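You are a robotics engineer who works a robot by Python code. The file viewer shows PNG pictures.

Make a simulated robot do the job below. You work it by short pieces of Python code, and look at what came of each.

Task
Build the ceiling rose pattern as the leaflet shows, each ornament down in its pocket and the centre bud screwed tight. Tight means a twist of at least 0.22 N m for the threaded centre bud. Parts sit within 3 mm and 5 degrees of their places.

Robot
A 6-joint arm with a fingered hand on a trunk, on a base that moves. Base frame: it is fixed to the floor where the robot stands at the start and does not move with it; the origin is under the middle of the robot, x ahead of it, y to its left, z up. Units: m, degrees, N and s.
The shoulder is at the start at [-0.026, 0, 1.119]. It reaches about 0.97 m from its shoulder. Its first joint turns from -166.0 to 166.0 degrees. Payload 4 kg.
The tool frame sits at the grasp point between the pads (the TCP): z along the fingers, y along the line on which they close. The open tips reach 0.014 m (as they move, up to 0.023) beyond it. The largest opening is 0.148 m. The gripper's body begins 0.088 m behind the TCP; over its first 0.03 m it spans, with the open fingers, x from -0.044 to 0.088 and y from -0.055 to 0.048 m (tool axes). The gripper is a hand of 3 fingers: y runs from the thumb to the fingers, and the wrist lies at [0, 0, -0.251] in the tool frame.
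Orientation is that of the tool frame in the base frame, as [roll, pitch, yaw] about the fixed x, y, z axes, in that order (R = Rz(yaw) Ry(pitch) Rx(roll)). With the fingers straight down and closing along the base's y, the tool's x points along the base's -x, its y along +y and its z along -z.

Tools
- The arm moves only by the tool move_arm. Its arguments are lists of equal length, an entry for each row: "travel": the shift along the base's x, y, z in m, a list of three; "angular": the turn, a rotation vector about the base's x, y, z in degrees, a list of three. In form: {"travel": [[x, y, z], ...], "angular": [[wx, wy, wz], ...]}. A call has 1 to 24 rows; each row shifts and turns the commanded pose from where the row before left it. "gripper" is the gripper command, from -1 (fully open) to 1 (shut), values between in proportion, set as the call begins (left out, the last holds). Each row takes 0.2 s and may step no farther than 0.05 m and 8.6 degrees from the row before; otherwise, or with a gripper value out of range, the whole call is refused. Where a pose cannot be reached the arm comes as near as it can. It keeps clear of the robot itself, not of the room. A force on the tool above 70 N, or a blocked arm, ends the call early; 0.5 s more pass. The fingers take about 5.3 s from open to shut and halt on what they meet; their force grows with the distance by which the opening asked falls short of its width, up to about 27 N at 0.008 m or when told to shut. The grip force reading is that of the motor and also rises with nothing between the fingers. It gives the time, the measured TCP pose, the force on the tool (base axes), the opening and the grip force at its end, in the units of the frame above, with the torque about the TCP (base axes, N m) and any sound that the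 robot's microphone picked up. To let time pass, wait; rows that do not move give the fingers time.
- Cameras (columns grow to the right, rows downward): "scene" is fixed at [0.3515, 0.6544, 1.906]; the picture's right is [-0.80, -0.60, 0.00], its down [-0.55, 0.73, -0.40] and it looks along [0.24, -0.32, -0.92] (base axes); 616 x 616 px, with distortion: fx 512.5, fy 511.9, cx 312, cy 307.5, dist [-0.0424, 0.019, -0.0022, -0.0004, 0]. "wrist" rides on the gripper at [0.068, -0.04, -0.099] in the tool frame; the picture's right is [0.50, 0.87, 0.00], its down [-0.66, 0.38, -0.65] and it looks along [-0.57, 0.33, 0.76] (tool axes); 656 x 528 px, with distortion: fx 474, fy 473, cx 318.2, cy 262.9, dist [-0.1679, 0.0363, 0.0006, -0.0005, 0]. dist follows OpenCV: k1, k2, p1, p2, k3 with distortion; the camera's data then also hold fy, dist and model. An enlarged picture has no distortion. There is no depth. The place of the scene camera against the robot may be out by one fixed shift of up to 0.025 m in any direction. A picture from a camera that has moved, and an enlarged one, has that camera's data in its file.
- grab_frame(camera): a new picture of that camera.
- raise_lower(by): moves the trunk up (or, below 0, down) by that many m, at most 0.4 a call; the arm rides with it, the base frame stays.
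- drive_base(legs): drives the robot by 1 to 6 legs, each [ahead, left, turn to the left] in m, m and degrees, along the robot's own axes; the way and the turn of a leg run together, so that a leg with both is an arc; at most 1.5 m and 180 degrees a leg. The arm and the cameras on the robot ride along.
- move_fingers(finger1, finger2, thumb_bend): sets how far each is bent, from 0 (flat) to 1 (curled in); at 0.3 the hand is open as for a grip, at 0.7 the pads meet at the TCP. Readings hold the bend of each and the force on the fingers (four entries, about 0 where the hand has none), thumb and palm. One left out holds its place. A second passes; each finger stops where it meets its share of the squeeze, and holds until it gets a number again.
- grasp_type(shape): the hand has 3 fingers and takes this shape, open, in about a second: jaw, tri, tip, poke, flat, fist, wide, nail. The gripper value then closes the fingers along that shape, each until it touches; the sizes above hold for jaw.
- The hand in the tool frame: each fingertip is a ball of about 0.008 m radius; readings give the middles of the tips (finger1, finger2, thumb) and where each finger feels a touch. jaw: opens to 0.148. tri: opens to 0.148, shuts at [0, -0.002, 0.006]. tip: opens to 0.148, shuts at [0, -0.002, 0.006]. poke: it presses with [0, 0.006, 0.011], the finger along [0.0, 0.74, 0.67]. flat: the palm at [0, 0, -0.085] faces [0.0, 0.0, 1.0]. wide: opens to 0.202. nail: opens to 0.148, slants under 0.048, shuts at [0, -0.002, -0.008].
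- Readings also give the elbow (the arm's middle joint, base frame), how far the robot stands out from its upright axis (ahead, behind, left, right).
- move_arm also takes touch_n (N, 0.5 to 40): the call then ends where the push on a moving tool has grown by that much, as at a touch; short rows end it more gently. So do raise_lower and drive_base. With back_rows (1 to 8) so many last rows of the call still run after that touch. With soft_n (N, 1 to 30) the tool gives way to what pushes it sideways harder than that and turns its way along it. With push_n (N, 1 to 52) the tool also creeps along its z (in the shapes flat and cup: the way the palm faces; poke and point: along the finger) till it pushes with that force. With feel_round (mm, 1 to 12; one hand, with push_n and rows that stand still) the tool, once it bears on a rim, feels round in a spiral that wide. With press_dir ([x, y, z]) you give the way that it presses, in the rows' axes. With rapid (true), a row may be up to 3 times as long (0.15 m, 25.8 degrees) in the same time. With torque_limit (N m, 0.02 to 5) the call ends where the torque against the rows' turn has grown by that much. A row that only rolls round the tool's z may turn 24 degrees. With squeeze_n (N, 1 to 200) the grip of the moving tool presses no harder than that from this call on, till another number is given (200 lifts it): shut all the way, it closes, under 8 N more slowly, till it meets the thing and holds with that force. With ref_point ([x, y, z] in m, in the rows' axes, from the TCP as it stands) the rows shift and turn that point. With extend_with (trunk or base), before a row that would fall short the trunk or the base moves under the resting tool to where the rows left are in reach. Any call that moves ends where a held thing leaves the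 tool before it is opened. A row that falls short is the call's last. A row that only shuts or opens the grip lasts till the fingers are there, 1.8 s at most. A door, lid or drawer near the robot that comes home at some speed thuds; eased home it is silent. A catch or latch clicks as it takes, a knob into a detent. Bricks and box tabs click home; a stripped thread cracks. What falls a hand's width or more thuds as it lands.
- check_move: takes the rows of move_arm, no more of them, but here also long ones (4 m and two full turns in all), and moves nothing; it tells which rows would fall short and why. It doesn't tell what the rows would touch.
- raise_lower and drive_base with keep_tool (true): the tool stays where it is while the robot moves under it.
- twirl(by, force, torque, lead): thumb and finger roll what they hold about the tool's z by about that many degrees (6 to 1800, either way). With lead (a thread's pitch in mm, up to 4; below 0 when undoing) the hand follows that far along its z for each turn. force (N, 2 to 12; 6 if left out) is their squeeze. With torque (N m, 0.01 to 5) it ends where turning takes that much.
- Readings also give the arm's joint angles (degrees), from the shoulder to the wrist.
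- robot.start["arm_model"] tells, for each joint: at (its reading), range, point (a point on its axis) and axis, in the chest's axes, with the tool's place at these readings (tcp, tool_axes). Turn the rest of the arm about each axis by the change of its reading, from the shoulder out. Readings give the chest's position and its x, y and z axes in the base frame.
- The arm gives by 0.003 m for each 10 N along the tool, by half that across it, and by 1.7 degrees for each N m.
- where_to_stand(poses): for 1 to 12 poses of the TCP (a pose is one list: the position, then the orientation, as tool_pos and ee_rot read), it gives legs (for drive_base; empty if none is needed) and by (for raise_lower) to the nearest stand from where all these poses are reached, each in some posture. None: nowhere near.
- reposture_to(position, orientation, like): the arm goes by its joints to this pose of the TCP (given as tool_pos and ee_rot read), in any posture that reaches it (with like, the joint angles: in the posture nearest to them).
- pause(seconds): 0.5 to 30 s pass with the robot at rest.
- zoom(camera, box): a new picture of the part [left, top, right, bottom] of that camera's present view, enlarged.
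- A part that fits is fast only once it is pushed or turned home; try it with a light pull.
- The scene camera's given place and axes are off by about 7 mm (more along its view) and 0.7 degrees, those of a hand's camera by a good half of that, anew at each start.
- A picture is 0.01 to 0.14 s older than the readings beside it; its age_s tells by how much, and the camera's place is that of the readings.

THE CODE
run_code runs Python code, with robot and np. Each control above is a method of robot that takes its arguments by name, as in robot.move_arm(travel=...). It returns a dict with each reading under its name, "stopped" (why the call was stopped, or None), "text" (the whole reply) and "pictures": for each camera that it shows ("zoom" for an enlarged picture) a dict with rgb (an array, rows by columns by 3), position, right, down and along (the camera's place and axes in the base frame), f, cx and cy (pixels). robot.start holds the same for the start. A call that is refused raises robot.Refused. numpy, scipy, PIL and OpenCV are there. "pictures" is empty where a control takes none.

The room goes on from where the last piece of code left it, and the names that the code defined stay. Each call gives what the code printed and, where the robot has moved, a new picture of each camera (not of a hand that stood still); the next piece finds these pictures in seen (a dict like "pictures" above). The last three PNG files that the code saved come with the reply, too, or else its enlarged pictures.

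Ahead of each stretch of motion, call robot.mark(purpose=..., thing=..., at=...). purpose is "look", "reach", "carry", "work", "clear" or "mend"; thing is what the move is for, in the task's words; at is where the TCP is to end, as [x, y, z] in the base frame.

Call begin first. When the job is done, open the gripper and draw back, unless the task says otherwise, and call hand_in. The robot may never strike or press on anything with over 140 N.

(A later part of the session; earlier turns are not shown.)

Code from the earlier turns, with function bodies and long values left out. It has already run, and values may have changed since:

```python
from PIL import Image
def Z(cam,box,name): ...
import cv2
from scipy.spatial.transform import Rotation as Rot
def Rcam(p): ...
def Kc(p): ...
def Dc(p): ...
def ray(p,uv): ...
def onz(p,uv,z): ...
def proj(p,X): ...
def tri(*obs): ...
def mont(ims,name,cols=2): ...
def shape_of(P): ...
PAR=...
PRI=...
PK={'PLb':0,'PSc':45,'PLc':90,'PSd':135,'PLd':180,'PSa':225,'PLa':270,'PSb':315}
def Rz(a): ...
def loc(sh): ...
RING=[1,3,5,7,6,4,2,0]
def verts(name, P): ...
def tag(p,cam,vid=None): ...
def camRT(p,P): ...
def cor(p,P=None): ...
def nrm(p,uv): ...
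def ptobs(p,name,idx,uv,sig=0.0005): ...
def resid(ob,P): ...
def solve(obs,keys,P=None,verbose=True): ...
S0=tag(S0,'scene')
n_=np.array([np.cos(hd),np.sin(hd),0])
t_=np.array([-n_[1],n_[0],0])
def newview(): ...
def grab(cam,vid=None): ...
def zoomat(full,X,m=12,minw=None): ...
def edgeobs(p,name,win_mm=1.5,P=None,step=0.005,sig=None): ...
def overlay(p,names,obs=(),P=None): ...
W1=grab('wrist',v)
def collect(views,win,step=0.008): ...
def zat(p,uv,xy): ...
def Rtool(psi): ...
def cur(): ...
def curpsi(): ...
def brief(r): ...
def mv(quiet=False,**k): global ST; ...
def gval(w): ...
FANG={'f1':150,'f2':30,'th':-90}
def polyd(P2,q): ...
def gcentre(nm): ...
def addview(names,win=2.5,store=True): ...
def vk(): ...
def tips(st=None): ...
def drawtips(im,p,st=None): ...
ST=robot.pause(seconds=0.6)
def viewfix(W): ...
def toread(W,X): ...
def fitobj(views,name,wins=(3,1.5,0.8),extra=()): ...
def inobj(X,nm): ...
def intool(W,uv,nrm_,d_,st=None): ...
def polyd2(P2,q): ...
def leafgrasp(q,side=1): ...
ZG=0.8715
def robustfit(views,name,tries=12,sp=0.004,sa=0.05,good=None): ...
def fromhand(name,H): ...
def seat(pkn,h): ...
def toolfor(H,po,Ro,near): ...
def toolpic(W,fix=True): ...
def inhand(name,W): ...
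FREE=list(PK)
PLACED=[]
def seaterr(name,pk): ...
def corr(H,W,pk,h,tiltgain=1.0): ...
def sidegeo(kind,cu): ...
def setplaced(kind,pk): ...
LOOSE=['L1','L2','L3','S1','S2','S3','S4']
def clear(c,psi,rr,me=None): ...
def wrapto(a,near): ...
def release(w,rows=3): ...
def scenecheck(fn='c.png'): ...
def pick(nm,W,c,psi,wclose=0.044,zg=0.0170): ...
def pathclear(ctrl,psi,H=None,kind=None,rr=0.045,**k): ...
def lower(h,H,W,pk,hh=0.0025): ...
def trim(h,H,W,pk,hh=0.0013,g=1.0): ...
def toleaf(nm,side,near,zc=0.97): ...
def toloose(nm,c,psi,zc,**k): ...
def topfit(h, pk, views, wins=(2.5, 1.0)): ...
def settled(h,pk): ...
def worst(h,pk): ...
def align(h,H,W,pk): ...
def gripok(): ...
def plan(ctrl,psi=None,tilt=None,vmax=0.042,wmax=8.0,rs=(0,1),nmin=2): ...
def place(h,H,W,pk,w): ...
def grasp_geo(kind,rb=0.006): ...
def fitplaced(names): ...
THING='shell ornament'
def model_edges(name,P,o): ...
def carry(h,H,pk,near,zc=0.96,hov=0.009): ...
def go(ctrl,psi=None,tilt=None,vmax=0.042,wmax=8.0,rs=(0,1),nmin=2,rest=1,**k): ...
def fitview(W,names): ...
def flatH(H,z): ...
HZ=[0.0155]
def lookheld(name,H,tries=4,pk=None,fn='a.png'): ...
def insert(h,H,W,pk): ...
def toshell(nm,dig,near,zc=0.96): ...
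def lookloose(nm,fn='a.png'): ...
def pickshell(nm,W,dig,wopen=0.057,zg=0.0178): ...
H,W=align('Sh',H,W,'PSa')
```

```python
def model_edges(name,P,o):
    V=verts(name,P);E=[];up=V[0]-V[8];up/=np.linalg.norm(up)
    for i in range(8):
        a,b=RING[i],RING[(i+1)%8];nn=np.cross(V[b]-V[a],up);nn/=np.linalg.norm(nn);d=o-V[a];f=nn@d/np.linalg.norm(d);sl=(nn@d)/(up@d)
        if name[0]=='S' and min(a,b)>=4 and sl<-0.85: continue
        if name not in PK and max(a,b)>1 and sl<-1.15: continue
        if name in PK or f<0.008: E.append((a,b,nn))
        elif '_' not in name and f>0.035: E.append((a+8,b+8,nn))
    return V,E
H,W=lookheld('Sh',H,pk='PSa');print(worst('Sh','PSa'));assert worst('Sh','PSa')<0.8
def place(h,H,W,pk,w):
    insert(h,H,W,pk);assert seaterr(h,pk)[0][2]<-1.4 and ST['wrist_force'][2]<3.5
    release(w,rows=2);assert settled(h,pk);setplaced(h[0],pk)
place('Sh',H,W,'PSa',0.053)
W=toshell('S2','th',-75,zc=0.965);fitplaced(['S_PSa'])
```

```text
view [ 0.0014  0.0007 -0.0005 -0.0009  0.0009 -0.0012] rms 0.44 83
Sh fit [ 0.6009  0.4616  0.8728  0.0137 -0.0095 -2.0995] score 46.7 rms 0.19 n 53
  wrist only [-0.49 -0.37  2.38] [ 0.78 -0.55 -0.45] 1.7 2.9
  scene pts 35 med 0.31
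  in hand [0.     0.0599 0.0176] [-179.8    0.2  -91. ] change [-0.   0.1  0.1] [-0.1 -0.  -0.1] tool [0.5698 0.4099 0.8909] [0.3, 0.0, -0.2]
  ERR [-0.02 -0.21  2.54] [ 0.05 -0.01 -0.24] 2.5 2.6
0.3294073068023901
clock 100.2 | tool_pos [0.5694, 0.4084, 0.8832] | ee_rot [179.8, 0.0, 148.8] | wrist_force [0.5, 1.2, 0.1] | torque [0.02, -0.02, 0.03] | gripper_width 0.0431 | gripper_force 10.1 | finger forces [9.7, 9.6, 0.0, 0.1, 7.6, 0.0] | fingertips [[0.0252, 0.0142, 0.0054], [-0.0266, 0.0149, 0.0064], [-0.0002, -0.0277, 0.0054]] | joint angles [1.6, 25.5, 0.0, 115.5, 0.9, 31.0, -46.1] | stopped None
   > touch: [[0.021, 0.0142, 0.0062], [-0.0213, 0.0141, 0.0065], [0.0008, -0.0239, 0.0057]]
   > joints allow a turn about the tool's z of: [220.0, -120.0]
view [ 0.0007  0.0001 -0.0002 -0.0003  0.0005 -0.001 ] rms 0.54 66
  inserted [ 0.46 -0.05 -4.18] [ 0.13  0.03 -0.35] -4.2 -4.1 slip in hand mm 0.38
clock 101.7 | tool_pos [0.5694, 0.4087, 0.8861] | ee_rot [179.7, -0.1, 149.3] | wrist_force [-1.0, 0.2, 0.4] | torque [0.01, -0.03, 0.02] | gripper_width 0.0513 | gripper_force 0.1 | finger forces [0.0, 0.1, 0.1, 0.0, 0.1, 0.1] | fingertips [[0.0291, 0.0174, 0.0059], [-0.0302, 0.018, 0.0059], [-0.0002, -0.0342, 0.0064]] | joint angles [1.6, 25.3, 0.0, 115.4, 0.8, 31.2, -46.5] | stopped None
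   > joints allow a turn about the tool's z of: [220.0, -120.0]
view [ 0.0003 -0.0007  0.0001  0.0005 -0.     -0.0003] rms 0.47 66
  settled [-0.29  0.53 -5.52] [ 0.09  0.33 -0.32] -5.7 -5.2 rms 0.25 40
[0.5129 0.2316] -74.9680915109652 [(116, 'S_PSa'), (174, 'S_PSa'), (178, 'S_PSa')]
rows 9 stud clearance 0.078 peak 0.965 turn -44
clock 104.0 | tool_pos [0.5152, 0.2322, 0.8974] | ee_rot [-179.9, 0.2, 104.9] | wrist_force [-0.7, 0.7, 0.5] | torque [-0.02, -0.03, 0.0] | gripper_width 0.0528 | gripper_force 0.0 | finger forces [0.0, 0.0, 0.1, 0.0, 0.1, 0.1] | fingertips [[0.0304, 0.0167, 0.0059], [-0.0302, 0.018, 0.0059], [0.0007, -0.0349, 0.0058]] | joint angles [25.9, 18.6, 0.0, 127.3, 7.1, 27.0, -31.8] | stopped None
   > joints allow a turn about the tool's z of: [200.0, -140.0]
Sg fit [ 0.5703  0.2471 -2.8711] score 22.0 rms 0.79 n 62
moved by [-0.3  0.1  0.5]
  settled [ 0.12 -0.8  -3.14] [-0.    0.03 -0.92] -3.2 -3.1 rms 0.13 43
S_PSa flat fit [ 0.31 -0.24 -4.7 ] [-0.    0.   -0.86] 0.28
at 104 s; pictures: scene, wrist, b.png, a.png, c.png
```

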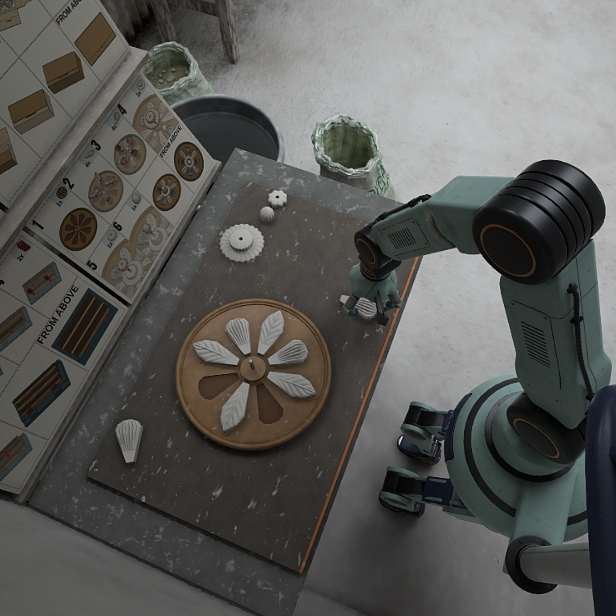

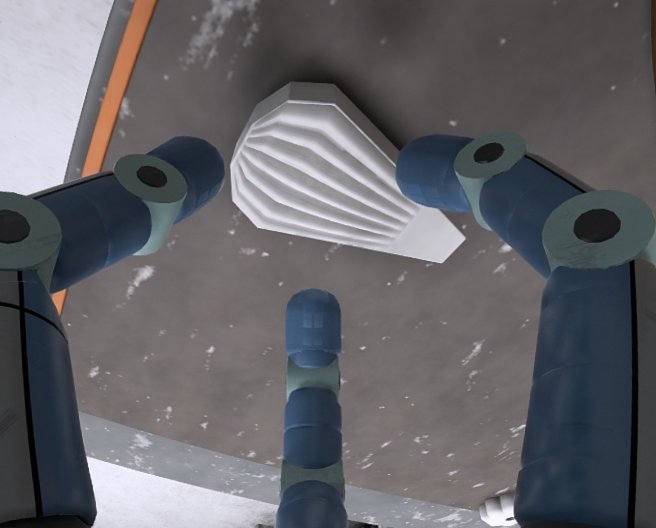

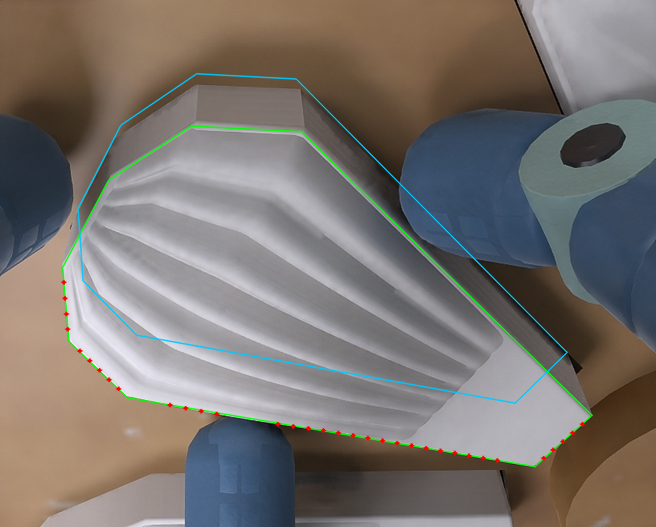

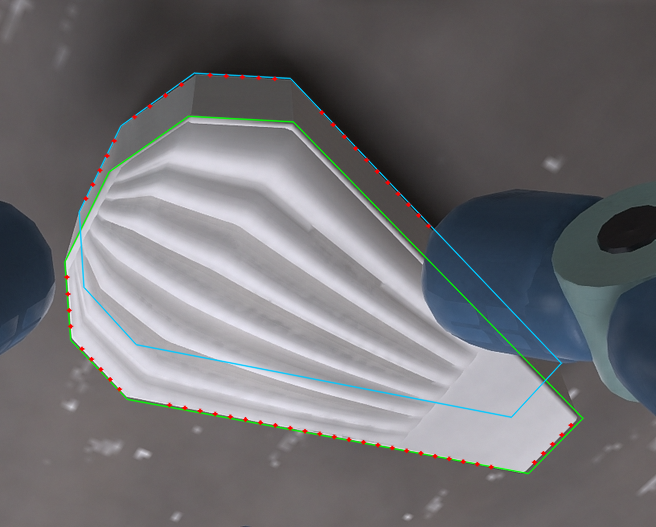

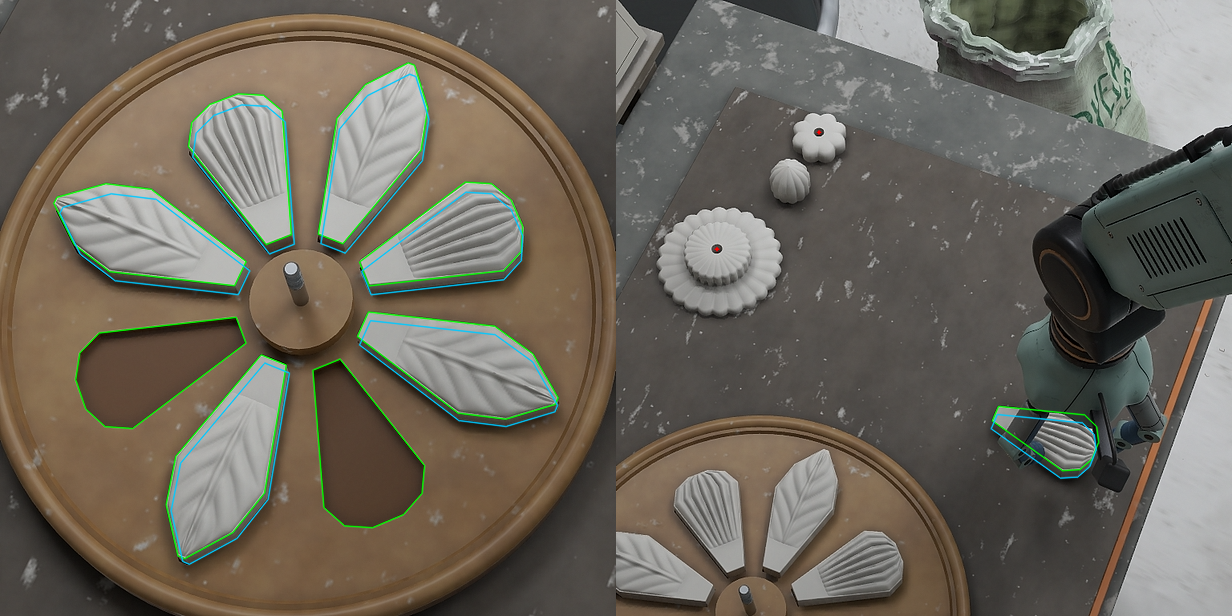

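```python
H=pickshell('S2',W,'th',0.057);assert gripok()
H,W=carry('Sh',H,'PSd',-120,zc=0.975,hov=0.015)
H,W=align('Sh',H,W,'PSd')
```

```text
view [ 0.0006  0.0003 -0.0012 -0.0001  0.      0.    ] rms 0.26 68
descend [-0.0019 -0.001  -0.0262] [ 0.2427 -0.0015  0.1601]
view [ 0.0012  0.0015 -0.0008 -0.0005  0.0001  0.0005] rms 0.42 69
[0.512, 0.2311, 0.8708] [0.0, 0.0, 0.1, 0.0, 0.1, 0.0] rest [0.0003 0.0002 0.0013]
clock 106.0 | tool_pos [0.5122, 0.2306, 0.8724] | ee_rot [-179.9, 0.2, 105.0] | wrist_force [0.6, -0.4, -0.5] | torque [-0.04, -0.01, 0.03] | gripper_width 0.0438 | gripper_force 10.5 | finger forces [6.5, 6.7, 0.0, 0.1, 6.4, 0.1] | fingertips [[0.0259, 0.0151, 0.0062], [-0.0259, 0.0151, 0.0066], [0.0001, -0.0286, 0.0054]] | joint angles [25.8, 22.3, 0.0, 127.9, 8.3, 22.9, -33.2] | stopped None
   > touch: [[0.0213, 0.0128, 0.0059], [-0.021, 0.0129, 0.0062], [-0.0002, -0.023, 0.0056]]
   > joints allow a turn about the tool's z of: [200.0, -140.0]
Sg fit [ 0.5705  0.2473 -2.8711] score 34.3 rms 0.45 n 54
in hand [-0.0004  0.0601  0.0175] [179.8651  -0.1084 -90.5311] 0.34007814731223107
rows 16 stud clearance 0.022 peak 0.975 turn -45
clock 109.5 | tool_pos [0.5377, 0.5395, 0.9007] | ee_rot [-179.8, -0.2, 59.6] | wrist_force [0.1, -0.1, -0.5] | torque [-0.03, -0.03, -0.04] | gripper_width 0.0438 | gripper_force 9.6 | finger forces [9.2, 8.9, 0.0, 0.1, 8.2, 0.0] | fingertips [[0.0259, 0.0151, 0.0062], [-0.0259, 0.0151, 0.0066], [0.0003, -0.0279, 0.005]] | joint angles [-15.6, 25.5, 0.0, 111.3, -3.2, 35.5, 63.5] | stopped None
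   > touch: [[0.0211, 0.0142, 0.0063], [-0.0205, 0.014, 0.0059], [0.0, -0.0233, 0.0047]]
   > joints allow a turn about the tool's z of: [110.0, -230.0]
view [-0.0002  0.0008 -0.0012 -0.0009  0.0002 -0.001 ] rms 0.38 103
Sh fit [ 0.5895  0.5089  0.8839 -0.0023 -0.0135  2.6234] score 46.1 rms 0.20 n 53
  wrist only [-0.68 -1.61 13.66] [-0.13 -0.77  0.15] 12.9 14.0
  scene pts 9 med 0.35
  in hand [0.     0.0603 0.0177] [-179.9    0.2  -90.8] change [0.4 0.2 0.2] [ 0.3 -0.2 -0.3] tool [0.5376 0.5394 0.9021] [0.1, -0.1, -0.5]
  ERR [-0.72 -1.66 13.63] [-0.17 -0.49  0.27] 13.1 13.9
corr [-0.0015 -0.001  -0.0111] [-0.2342 -0.2079 -0.271 ]
view [ 0.0019 -0.0005 -0.0004  0.0013  0.0004 -0.    ] rms 0.42 91
Sh fit [ 0.5878  0.5075  0.8738  0.0013 -0.0065  2.623 ] score 47.3 rms 0.21 n 54
  wrist only [0.06 0.46 3.13] [ 0.08 -0.37  0.13] 2.8 3.3
  scene pts 5 med 1.45
  in hand [-0.0001  0.0603  0.0177] [-179.9    0.1  -90.9] change [-0.1  0.   0.1] [-0.1  0.  -0.1] tool [0.5358 0.5381 0.8915] [-0.1, 0.5, -1.0]
  ERR [0.02 0.59 2.91] [0.05 0.03 0.34] 2.9 3.0
worst 0.75
trim [ 0.0003  0.0005 -0.0013] [ 0.      0.     -0.3397]
view [ 0.0011 -0.0005 -0.0002  0.0017 -0.0006  0.0005] rms 0.5 94
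Sh fit [ 0.5876  0.5071  0.8732 -0.0009 -0.0067  2.6138] score 46.8 rms 0.19 n 53
  wrist only [-0.01  0.38  2.62] [-0.05 -0.38 -0.4 ] 2.2 2.8
  scene pts 5 med 1.53
  in hand [-0.0001  0.0603  0.0177] [-180.     0.1  -90.9] change [ 0. -0.  0.] [-0.  0. -0.] tool [0.536  0.5381 0.891 ] [-0.4, 1.0, -1.0]
  ERR [-0.07  0.55  2.36] [ 0.03  0.06 -0.16] 2.3 2.4
worst 0.71
trim [ 0.0002  0.0004 -0.0011] [0.     0.     0.1598]
view [ 0.0024 -0.0011 -0.0002  0.0011  0.0003 -0.    ] rms 0.64 86
Sh fit [ 0.587   0.5077  0.8712 -0.0003 -0.0092  2.6136] score 46.8 rms 0.19 n 53
  wrist only [0.83 0.11 0.76] [-0.02 -0.53 -0.41] 0.2 1.0
  scene pts 4 med 1.64
  in hand [-0.0001  0.0603  0.0177] [-180.     0.1  -90.9] change [-0.  0. -0.] [ 0. -0.  0.] tool [0.5354 0.5388 0.8891] [0.6, -0.4, 0.3]
  ERR [0.79 0.27 0.5 ] [ 0.07 -0.08 -0.17] 0.4 0.6
worst 0.92
trim [ 0.0006 -0.0001  0.0005] [ 0.     -0.      0.1666]
view [ 0.0013 -0.0003 -0.0004  0.0013 -0.0006  0.0004] rms 0.6 73
Sh fit [ 0.5879  0.5083  0.8721 -0.0011 -0.0064  2.6136] score 46.8 rms 0.19 n 53
  wrist only [ 0.38 -0.81  1.48] [-0.06 -0.37 -0.41] 1.1 1.7
  scene pts 4 med 1.25
  in hand [-0.0001  0.0603  0.0177] [-180.     0.1  -90.8] change [-0.1  0.   0. ] [-0.  -0.   0.1] tool [0.5362 0.5394 0.8898] [-0.5, 0.0, -0.2]
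  ERR [ 0.35 -0.67  1.24] [-0.01  0.06 -0.18] 1.2 1.3
at 112 s; pictures: scene, wrist, b.png, a.png
```

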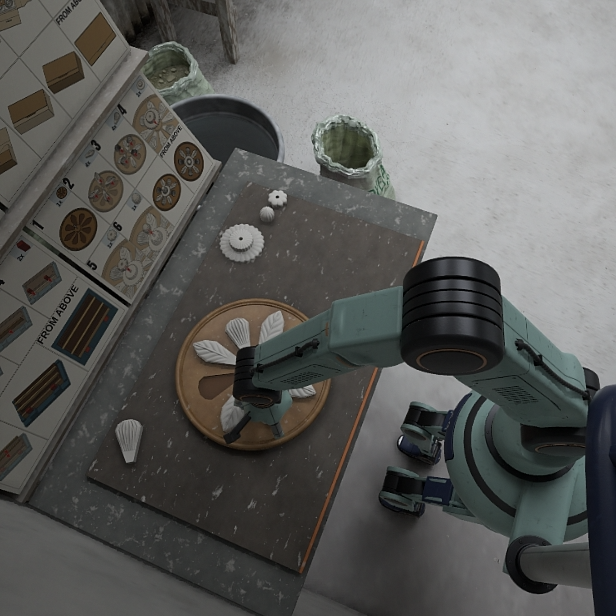

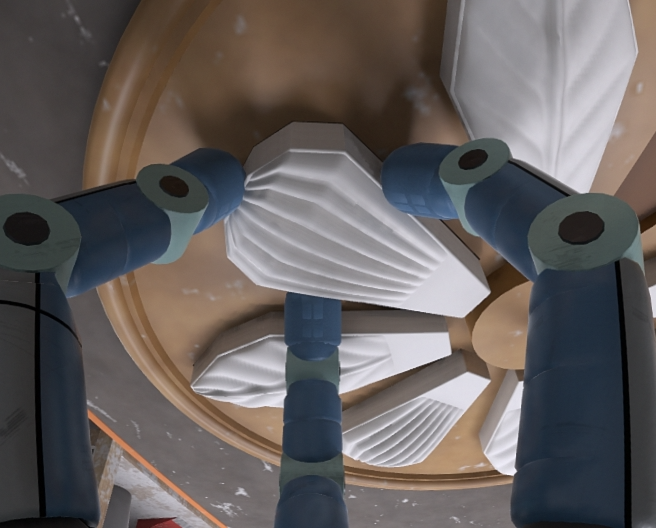

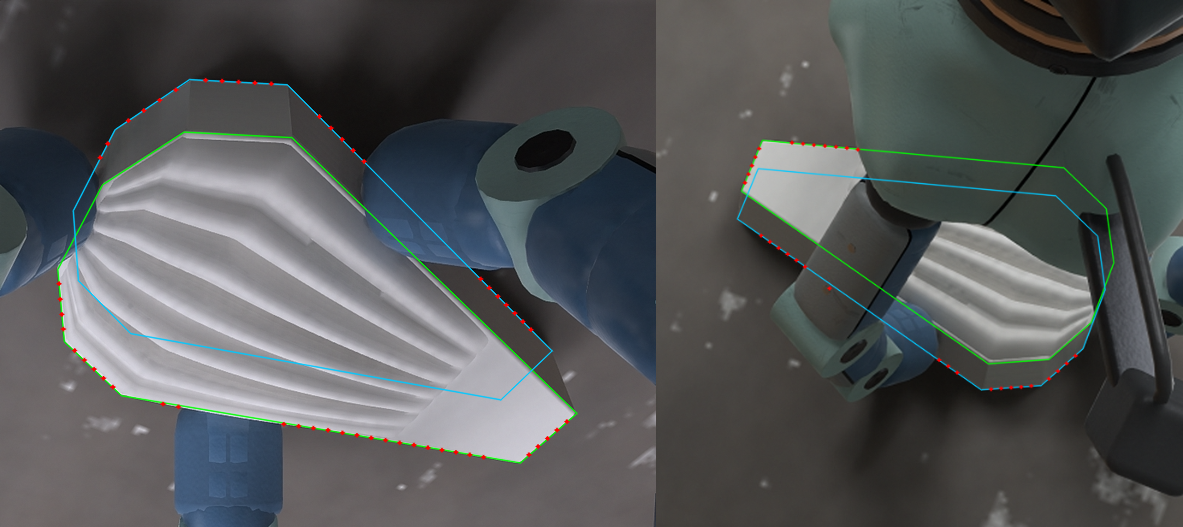

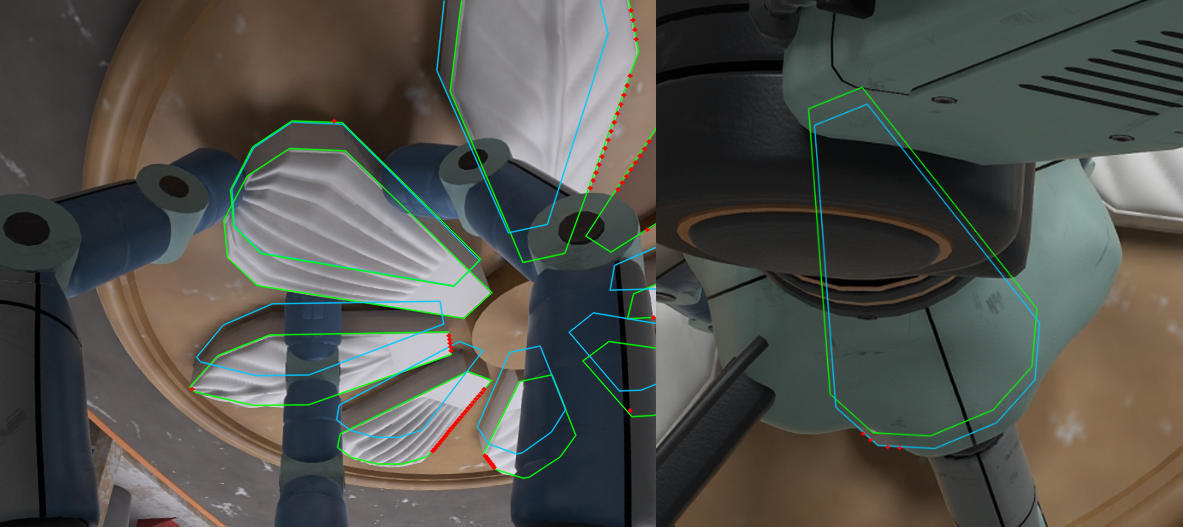

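```python
insert('Sh',H,W,'PSd')
```

```text
clock 113.4 | tool_pos [0.5357, 0.5386, 0.8852] | ee_rot [179.7, 0.1, 59.7] | wrist_force [0.0, 0.5, -0.5] | torque [0.02, 0.05, 0.02] | gripper_width 0.0429 | gripper_force 9.8 | finger forces [9.3, 9.3, 0.0, 0.0, 7.8, 0.0] | fingertips [[0.0259, 0.0151, 0.0062], [-0.0259, 0.0151, 0.0066], [0.0, -0.0282, 0.0062]] | joint angles [-15.7, 27.3, 0.0, 111.9, -4.3, 33.1, 64.5] | stopped None
   > touch: [[0.0208, 0.014, 0.0059], [-0.0208, 0.0146, 0.006], [-0.0002, -0.0222, 0.006]]
   > joints allow a turn about the tool's z of: [100.0, -230.0]
view [ 0.0006  0.0005  0.0003  0.      0.0003 -0.0007] rms 0.71 68
  inserted [-0.52  0.49 -3.77] [0.02 0.04 0.29] -3.8 -3.7 slip in hand mm 0.23
at 113 s; pictures: scene, wrist, b.png
```

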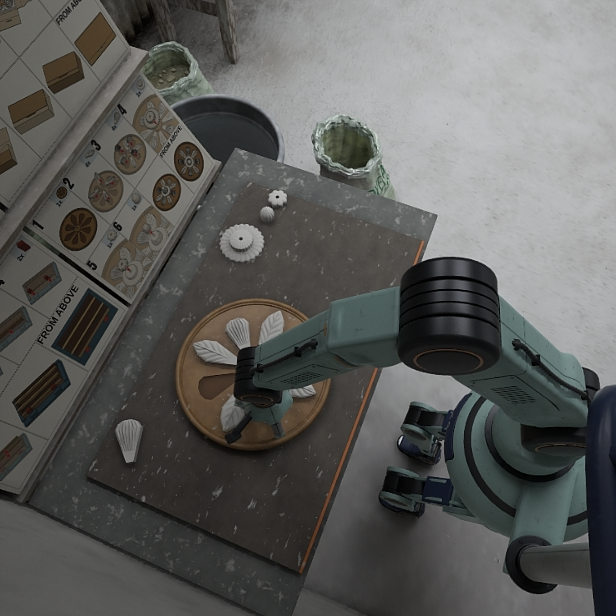

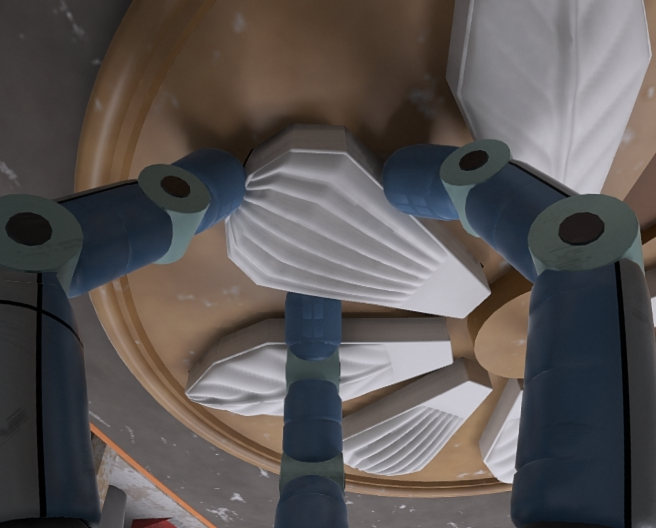

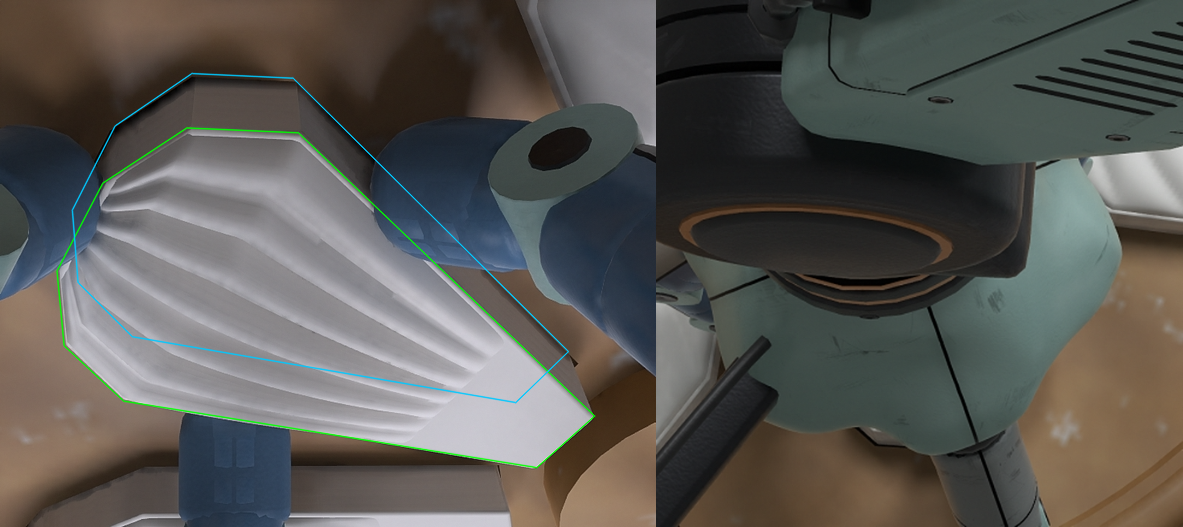

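```python
release(0.053,rows=2);print(settled('Sh','PSd'));setplaced('S','PSd')
z=tag(robot.zoom(camera='scene',box=[0,416,400,616])['pictures']['zoom'],'scene');Image.fromarray(np.uint8(np.clip(z['rgb']*1.8,0,255))).save('a.png')
for k,P_,uv,zz in [('wall floor',S0,(320,603),0),('wall floor',S0,(305,592),0),('bench end',S0,(150,560),0.845),('bench end',W1,(560,365),0.845),('bench end',W1,(457,462),0.845)]:
    X=onz(cor(P_),uv,zz);print(k,X,X@n_,X@t_)
c=gcentre('S4');print(c,np.r_[c,0]@n_,np.r_[c,0]@t_,np.degrees(PAR['S4'][2]))
for ps in (-72,-192,48):
    r=robot.where_to_stand(poses=[[*c,0.872,180,0,(ps+360)%360-180],[*c,0.93,180,0,(ps+360)%360-180]]);print(ps,r['legs'],r['by'])
print(ST['stands out'],ST['chest position'],ST['trunk travel left (down, up)'])
p,R=cur()
for dt in (0,0.08,0.11,0.14,0.17):
    tg=np.r_[c,0.872]-t_*dt
    print(dt,robot.check_move(travel=[[0,0,0.08],(tg-p).tolist(),[0,0,-0.08]],angular=[[0,0,0],[0,0,48],[0,0,0]])['text'])
```

```text
clock 114.8 | tool_pos [0.5345, 0.5384, 0.8868] | ee_rot [179.8, 0.0, 59.5] | wrist_force [0.4, 0.5, 0.3] | torque [0.0, 0.05, -0.02] | gripper_width 0.0533 | gripper_force 0.1 | finger forces [0.0, 0.0, 0.0, 0.0, 0.1, 0.0] | fingertips [[0.0302, 0.0176, 0.0066], [-0.0306, 0.0168, 0.0058], [0.0004, -0.0339, 0.0059]] | joint angles [-15.8, 27.1, 0.0, 112.0, -4.3, 33.3, 64.7] | stopped None
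   > joints allow a turn about the tool's z of: [100.0, -230.0]
view [ 0.0006 -0.0002 -0.0009  0.0015 -0.0003  0.0003] rms 0.61 66
  settled [-0.96  0.65 -5.19] [ 0.21 -0.01  0.14] -5.3 -5.1 rms 0.27 41
True
wall floor [0.1703 0.8234 0.    ] 0.38022937074752483 0.7499859664978565
wall floor [0.229  0.8273 0.    ] 0.4379341608535715 0.7383290705333468
bench end [0.5421 0.8882 0.845 ] 0.7559964260727322 0.7149974061636623
bench end [0.548  0.8332 0.845 ] 0.7473303681587872 0.6603601472603519
bench end [0.7953 0.964  0.845 ] 1.0202581639757007 0.7217855124301187
[0.7341 0.7412] 0.902762307724719 0.5227808427025687 -42.110752693433426
-72 [[1.125, 0.15, 0.0], [0.0, 0.0, -60.0]] -0.2
-192 [[1.125, 0.15, 0.0], [0.0, 0.0, -60.0]] -0.2
48 [[1.125, 0.15, 0.0], [0.0, 0.0, -60.0]] -0.2
[0.495, 0.282, 0.349, 0.26] [0.1038, 0.294, 1.124] [-0.269, 0.047]
0 would fall short: row 2, 3 (row 2: the arm is stretched; short by 0.024 m and 4.0 degrees; no clear posture reaches the last pose from here; it does with the base 0.1 m ahead and 0.0 to the left; it does with the tool turned by [27.0, -14.0, 0.0] degrees about the base axes; with extend_with the robot looks for a place from which the rows are in reach)
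fingertips at the last pose, as now bent (base frame): [[0.743, 0.775, 0.866], [0.761, 0.718, 0.866], [0.703, 0.731, 0.866]]
0.08 every row is in reach
fingertips at the last pose, as now bent (base frame): [[0.764, 0.698, 0.866], [0.782, 0.641, 0.866], [0.724, 0.654, 0.866]]
0.11 every row is in reach
fingertips at the last pose, as now bent (base frame): [[0.771, 0.669, 0.866], [0.79, 0.612, 0.866], [0.732, 0.625, 0.866]]
0.14 every row is in reach
fingertips at the last pose, as now bent (base frame): [[0.779, 0.64, 0.866], [0.797, 0.583, 0.866], [0.74, 0.596, 0.866]]
0.17 every row is in reach
fingertips at the last pose, as now bent (base frame): [[0.787, 0.611, 0.866], [0.805, 0.554, 0.866], [0.748, 0.567, 0.866]]
at 115 s; pictures: scene, wrist, b.png, a.png
```

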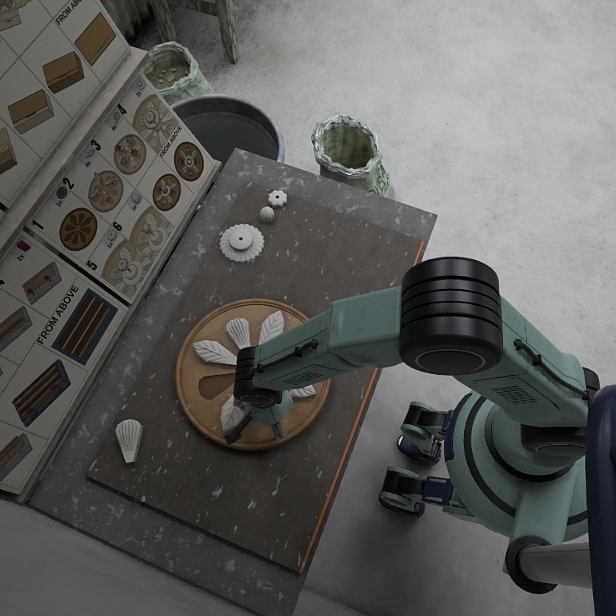

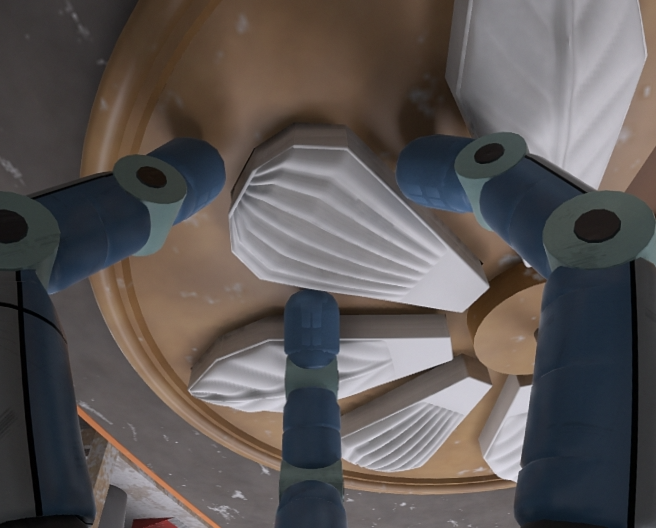

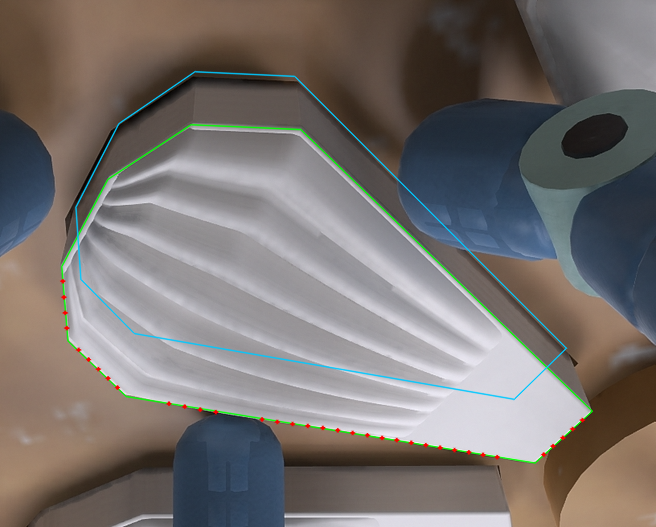

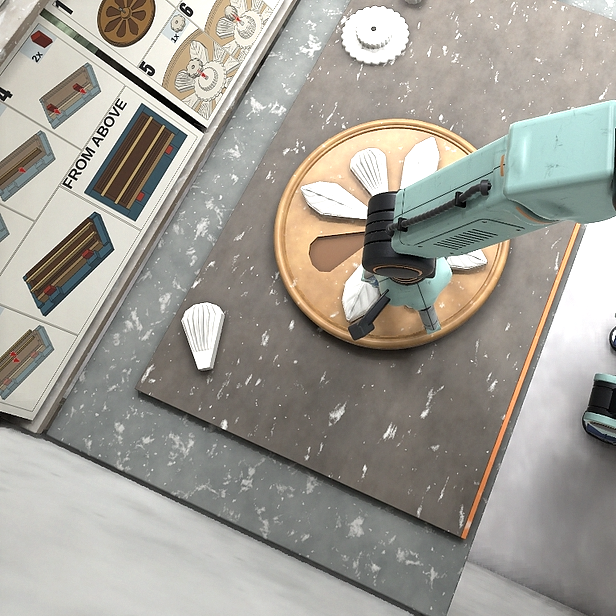

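```python
c=gcentre('S4');psi=wrapto(np.degrees(PAR['S4'][2])-150,-192)
robot.mark(purpose='reach',thing=THING,at=[*c.round(4),ZG])
q=np.r_[c,0.945]-0.085*t_-0.04*n_;p,R=cur()
ctrl=[[p[0],p[1],0.975],q];assert pathclear(ctrl,psi,rr=0.035,rs=(0.15,1))>0.015
r=go(ctrl,psi,rs=(0.15,1),rest=0)
ST=robot.drive_base(legs=[[0,0.085,0]]);brief(ST)
ch=np.array(ST['chest position']); print(ch@n_+0.056,ch@t_)
```

```text
rows 12 stud clearance 0.051 peak 0.952 turn -72
clock 117.6 | tool_pos [0.7199, 0.6473, 0.9449] | ee_rot [179.9, -0.3, -12.3] | wrist_force [0.5, 0.6, -0.8] | torque [0.02, 0.02, 0.03] | gripper_width 0.0533 | gripper_force 0.0 | finger forces [0.0, 0.1, 0.1, 0.0, 0.1, 0.0] | fingertips [[0.0302, 0.0176, 0.0066], [-0.0306, 0.0168, 0.0058], [0.0004, -0.0339, 0.0059]] | joint angles [-15.9, 52.0, 0.0, 49.9, -2.5, 70.4, 134.0] | stopped None
   > joints allow a turn about the tool's z of: [30.0, -300.0]
clock 119.3 | tool_pos [0.6972, 0.7294, 0.9456] | ee_rot [179.9, -0.2, -12.1] | wrist_force [0.3, 0.3, -0.4] | torque [0.02, 0.0, -0.04] | gripper_width 0.0533 | gripper_force 0.1 | finger forces [0.0, 0.0, 0.0, 0.0, 0.0, 0.1] | fingertips [[0.0302, 0.0176, 0.0066], [-0.0306, 0.0168, 0.0058], [0.0004, -0.0339, 0.0059]] | joint angles [-15.9, 51.9, 0.0, 50.0, -2.5, 70.3, 133.8] | stopped None
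0.233978866598009 0.3400313559724869
at 119 s; pictures: scene, wrist
```

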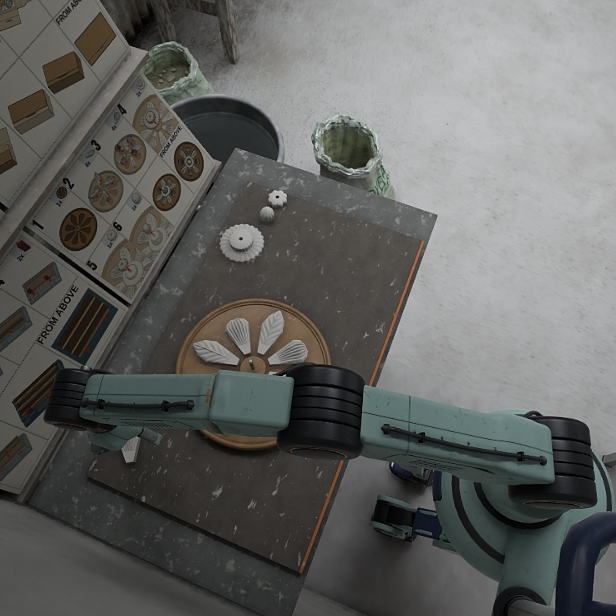

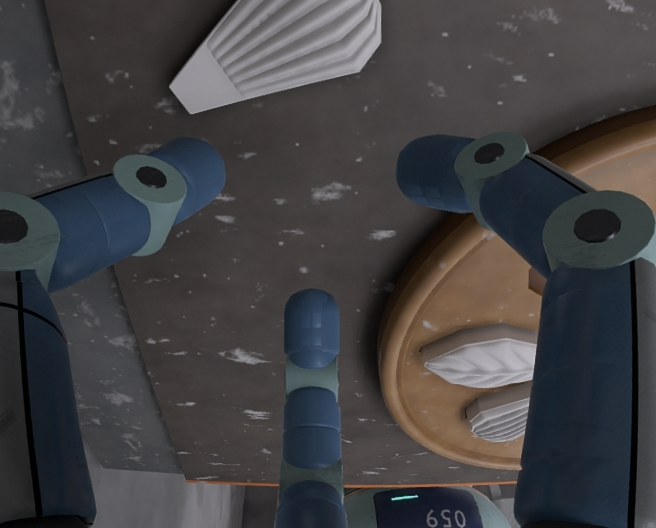

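```python
TL=np.radians(2.0)*np.array([np.sin(np.radians(30)),-np.cos(np.radians(30)),0])
r=go([[*c,0.93],[*c,0.897]],psi,tilt=TL,nmin=7,gripper=gval(0.058))
W=lookloose('S4');assert np.linalg.norm((PAR['Sg']-PAR['S4'])[:2])<0.004
def pickshell(nm,W,dig,wopen=0.057,zg=0.0178,tilt=np.zeros(3)):
    lm=[k for k in LOOSE];fitview(W,lm);c=gcentre(nm);psi=np.degrees(PAR[nm][2])-FANG[dig];tg=np.array([*c,PAR['zb'][0]+zg])
    p,R=toolpic(W);d=tg-p;w=np.degrees((Rot.from_rotvec(tilt)*Rtool(psi)*R.inv()).as_rotvec());print('descend',d,w);assert np.abs(w).max()<12 and np.linalg.norm(d[:2])<0.01
    r=mv(travel=[d*[.6,.6,.2],d*[.4,.4,.35],d*[0,0,.3],d*[0,0,.15]],angular=[w*.6,w*.4,w*0,w*0],quiet=True);assert not r['stopped']
    W=grab('wrist',newview());fitview(W,lm);p,R=toolpic(W);d=tg-p;print(r['tool_pos'],r['finger forces'],'rest',d);assert np.linalg.norm(d)<0.005 and max(r['finger forces'])<1
    r=mv(travel=[d*0.8,[0,0,0]],angular=[[0,0,0]]*2,gripper=gval(0.035),squeeze_n=10)
    v=newview();W=grab('wrist',v);PAR['Sg']=PAR[nm].copy();zs=zoomat(S0,verts('Sg',PAR),m=8);z=zoomat(W,verts('Sg',PAR),m=30)
    PAR['v%d'%v][0]=0.001;robustfit([z],'Sg',tries=6,sp=0.002)
    PRI['v%d'%v]=(np.array([.001,0,0,0,0,0]),np.array([.001]*3+[.001]*3))
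    for w in (2.5,1.0):
        e=[o for p in (z,zs) for o in [edgeobs(p,'Sg',w,step=.003)] if o];s=solve(e,['Sg','v%d'%v],verbose=False)
    PAR['Sh']=np.array([*PAR['Sg'][:2],PAR['zb'][0],0,0,PAR['Sg'][2]]);H=inhand('Sh',W);print('in hand',H[0],H[1].as_euler('xyz',degrees=True),np.sqrt(np.mean(s.fun**2)))
    LOOSE.remove(nm)
    mont([overlay(z,['Sg'],e),cv2.resize(overlay(zs,['Sg'],e),(527,527))],'b.png');return H
H=pickshell('S4',W,'f1',tilt=TL);HREF=H
def flatH(H,z): return HREF
```

```text
clock 121.1 | tool_pos [0.7338, 0.7414, 0.8965] | ee_rot [-178.7, -1.3, -12.0] | wrist_force [-0.2, -1.1, -0.2] | torque [0.01, 0.01, 0.02] | gripper_width 0.0583 | gripper_force 0.1 | finger forces [0.0, 0.0, 0.0, 0.0, 0.0, 0.0] | fingertips [[0.0318, 0.0176, 0.0059], [-0.0325, 0.0181, 0.0065], [0.0005, -0.0367, 0.0059]] | joint angles [-15.0, 63.9, 0.0, 33.5, -2.1, 73.1, 132.5] | stopped None
   > joints allow a turn about the tool's z of: [40.0, -300.0]
Sg fit [ 0.6894  0.7813 -0.7372] score 38.6 rms 0.46 n 64
moved by [-0.3  0.  -0.1]
view [ 0.0002 -0.0001 -0.0008  0.     -0.0003  0.0001] rms 0.28 69
descend [-0.0001  0.0017 -0.0254] [-0.0546 -0.1494 -0.1173]
view [ 0.0003 -0.0011 -0.0009  0.0001 -0.0001 -0.0004] rms 0.33 76
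[0.7332, 0.7428, 0.8724] [0.1, 0.0, 0.0, 0.0, 0.0, 0.0] rest [ 0.0005 -0.0001 -0.0002]
clock 123.5 | tool_pos [0.7344, 0.7433, 0.8713] | ee_rot [-178.7, -1.3, -12.0] | wrist_force [-0.1, -0.6, -0.1] | torque [-0.01, -0.01, -0.02] | gripper_width 0.0457 | gripper_force 9.6 | finger forces [8.5, 8.4, 0.1, 0.1, 8.4, 0.0] | fingertips [[0.0245, 0.0143, 0.0052], [-0.0257, 0.0148, 0.0055], [0.0005, -0.0298, 0.0045]] | joint angles [-15.0, 66.4, 0.0, 32.6, -2.1, 71.5, 132.6] | stopped None
   > touch: [[0.0208, 0.012, 0.0047], [-0.0225, 0.011, 0.0053], [-0.0005, -0.0253, 0.0059]]
   > joints allow a turn about the tool's z of: [40.0, -300.0]
Sg fit [ 0.691   0.7822 -0.7417] score 25.5 rms 0.71 n 47
in hand [-0.0537 -0.031   0.0176] [178.1625  -0.5546  29.8963] 0.3370443792343564
at 124 s; pictures: scene, wrist, a.png, b.png
```

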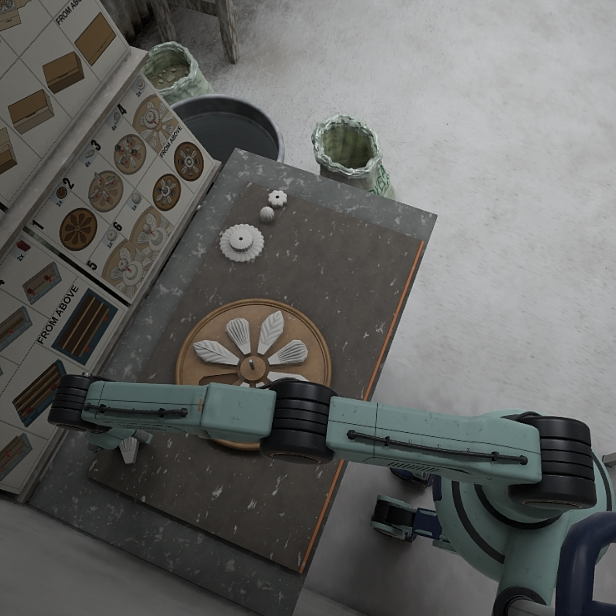

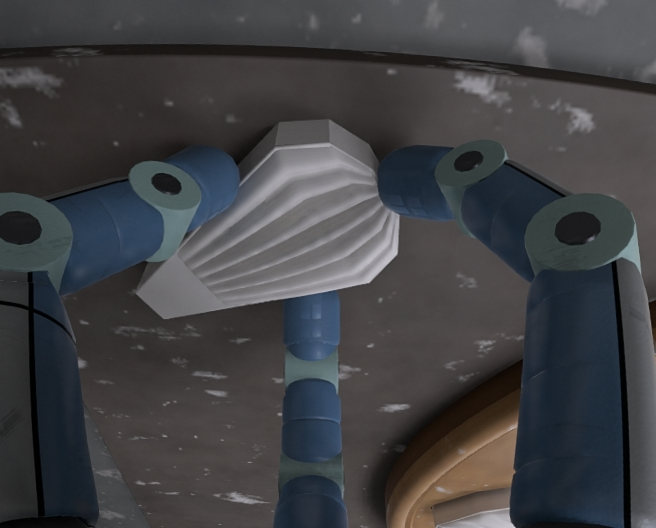

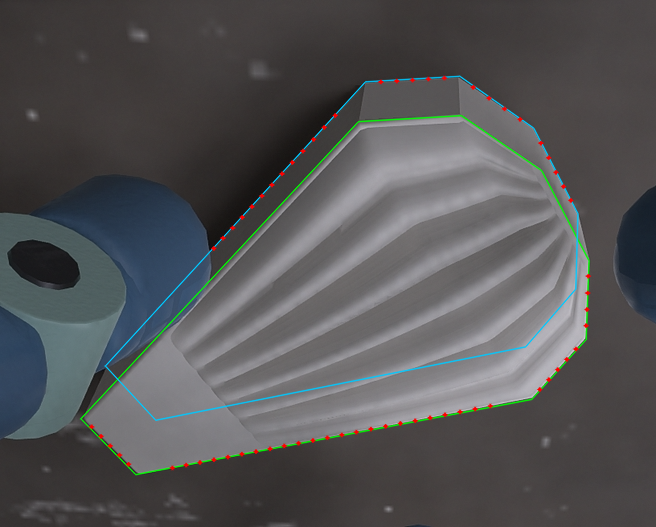

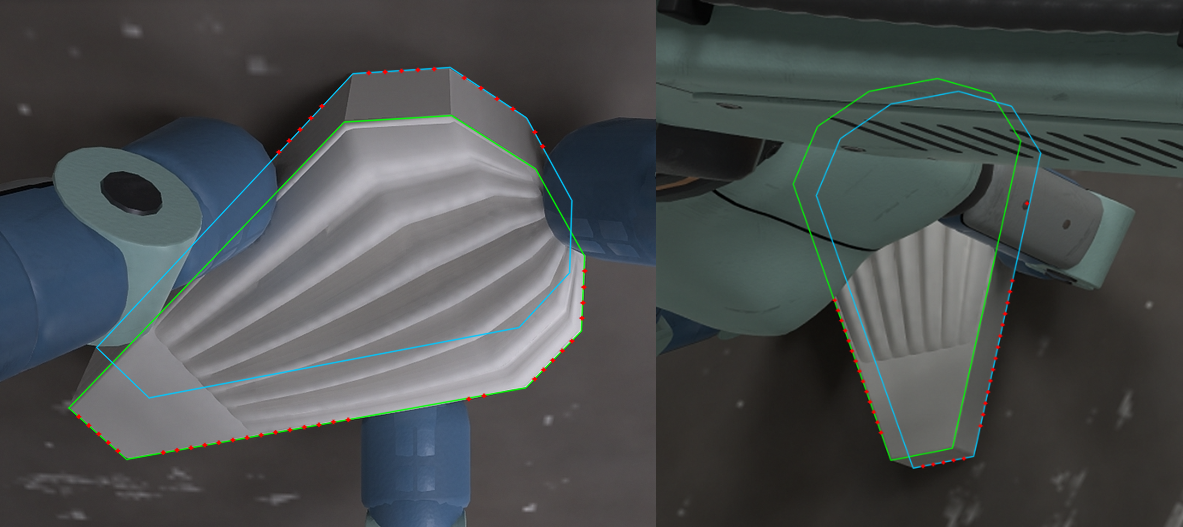

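```python
def carry(h,H,pk,near,zc=0.96,hov=0.009):
    pt,ps,tl=toolfor(H,*seat(pk,-0.003),near);assert abs(ps-near)<25,(ps,near)
    robot.mark(purpose='carry',thing=THING,at=pt.round(4).tolist())
    pt,ps,tl=toolfor(H,*seat(pk,hov),near);p,R=cur()
    ctrl=[[p[0],p[1],zc],[pt[0],pt[1],zc],pt]
    assert pathclear(ctrl,ps,H,h[0],rr=0.035,vmax=0.036,rs=(0.08,0.85))>0.02
    r=go(ctrl,ps,tilt=tl,vmax=0.036,rs=(0.08,0.85),rest=1);assert not r['stopped']
    return lookheld(h,H,pk=pk)
assert gripok()
H,W=carry('Sh',H,'PSc',-90,zc=0.96,hov=0.019)
H,W=lower('Sh',H,W,'PSc',0.003);print(worst('Sh','PSc'))
```

```text
rows 19 stud clearance 0.03 peak 0.96 turn 102
clock 127.6 | tool_pos [0.6666, 0.5721, 0.9065] | ee_rot [-178.6, -1.6, 89.9] | wrist_force [-0.1, 0.0, -1.1] | torque [-0.02, -0.02, 0.01] | gripper_width 0.0447 | gripper_force 9.7 | finger forces [9.3, 9.1, 0.0, 0.0, 8.2, 0.0] | fingertips [[0.0248, 0.0148, 0.0053], [-0.0252, 0.0152, 0.0059], [0.0003, -0.03, 0.0063]] | joint angles [-3.0, 39.0, 0.0, 82.5, 2.0, 51.5, 17.0] | stopped None
   > touch: [[0.02, 0.012, 0.0049], [-0.022, 0.0114, 0.0063], [-0.0011, -0.024, 0.0048]]
   > joints allow a turn about the tool's z of: [150.0, -190.0]
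view [ 0.001  -0.0001 -0.0009  0.0016  0.0009  0.0001] rms 0.72 121
Sh fit [ 0.636   0.5202  0.8882  0.0107 -0.0143  1.045 ] score 31.5 rms 0.52 n 39
  wrist only [ 0.6  -1.61 18.04] [ 0.61 -0.82 -0.29] 17.2 18.5
  scene pts 29 med 0.38
  in hand [-0.0534 -0.0306  0.0178] [178.3  -0.3  29.9] change [0.3 0.4 0.1] [-0.   0.3  0. ] tool [0.6671 0.573  0.9071] [-0.1, 0.0, -1.1]
  ERR [ 0.63 -1.46 17.99] [ 0.51 -0.45 -0.24] 17.5 18.3
corr [-0.0016  0.0003 -0.015 ] [-0.3855 -0.133   0.2402]
view [ 0.0016 -0.0019 -0.0001  0.0019  0.0008 -0.0008] rms 0.95 81
Sh fit [ 0.634   0.5189  0.8749  0.0048 -0.0118  1.0556] score 43.5 rms 0.12 n 46
  wrist only [-1.53  0.04  4.57] [ 0.27 -0.68  0.32] 3.9 4.9
  scene pts 35 med 0.36
  in hand [-0.0535 -0.0305  0.0178] [178.3  -0.2  29.8] change [-0.1  0.1  0.1] [-0.   0.  -0.1] tool [0.6645 0.5721 0.8936] [0.0, -0.2, -1.3]
  ERR [-1.63  0.15  4.47] [ 0.16 -0.4   0.22] 4.1 4.7
1.7352446542421827
at 129 s; pictures: scene, wrist, a.png
```

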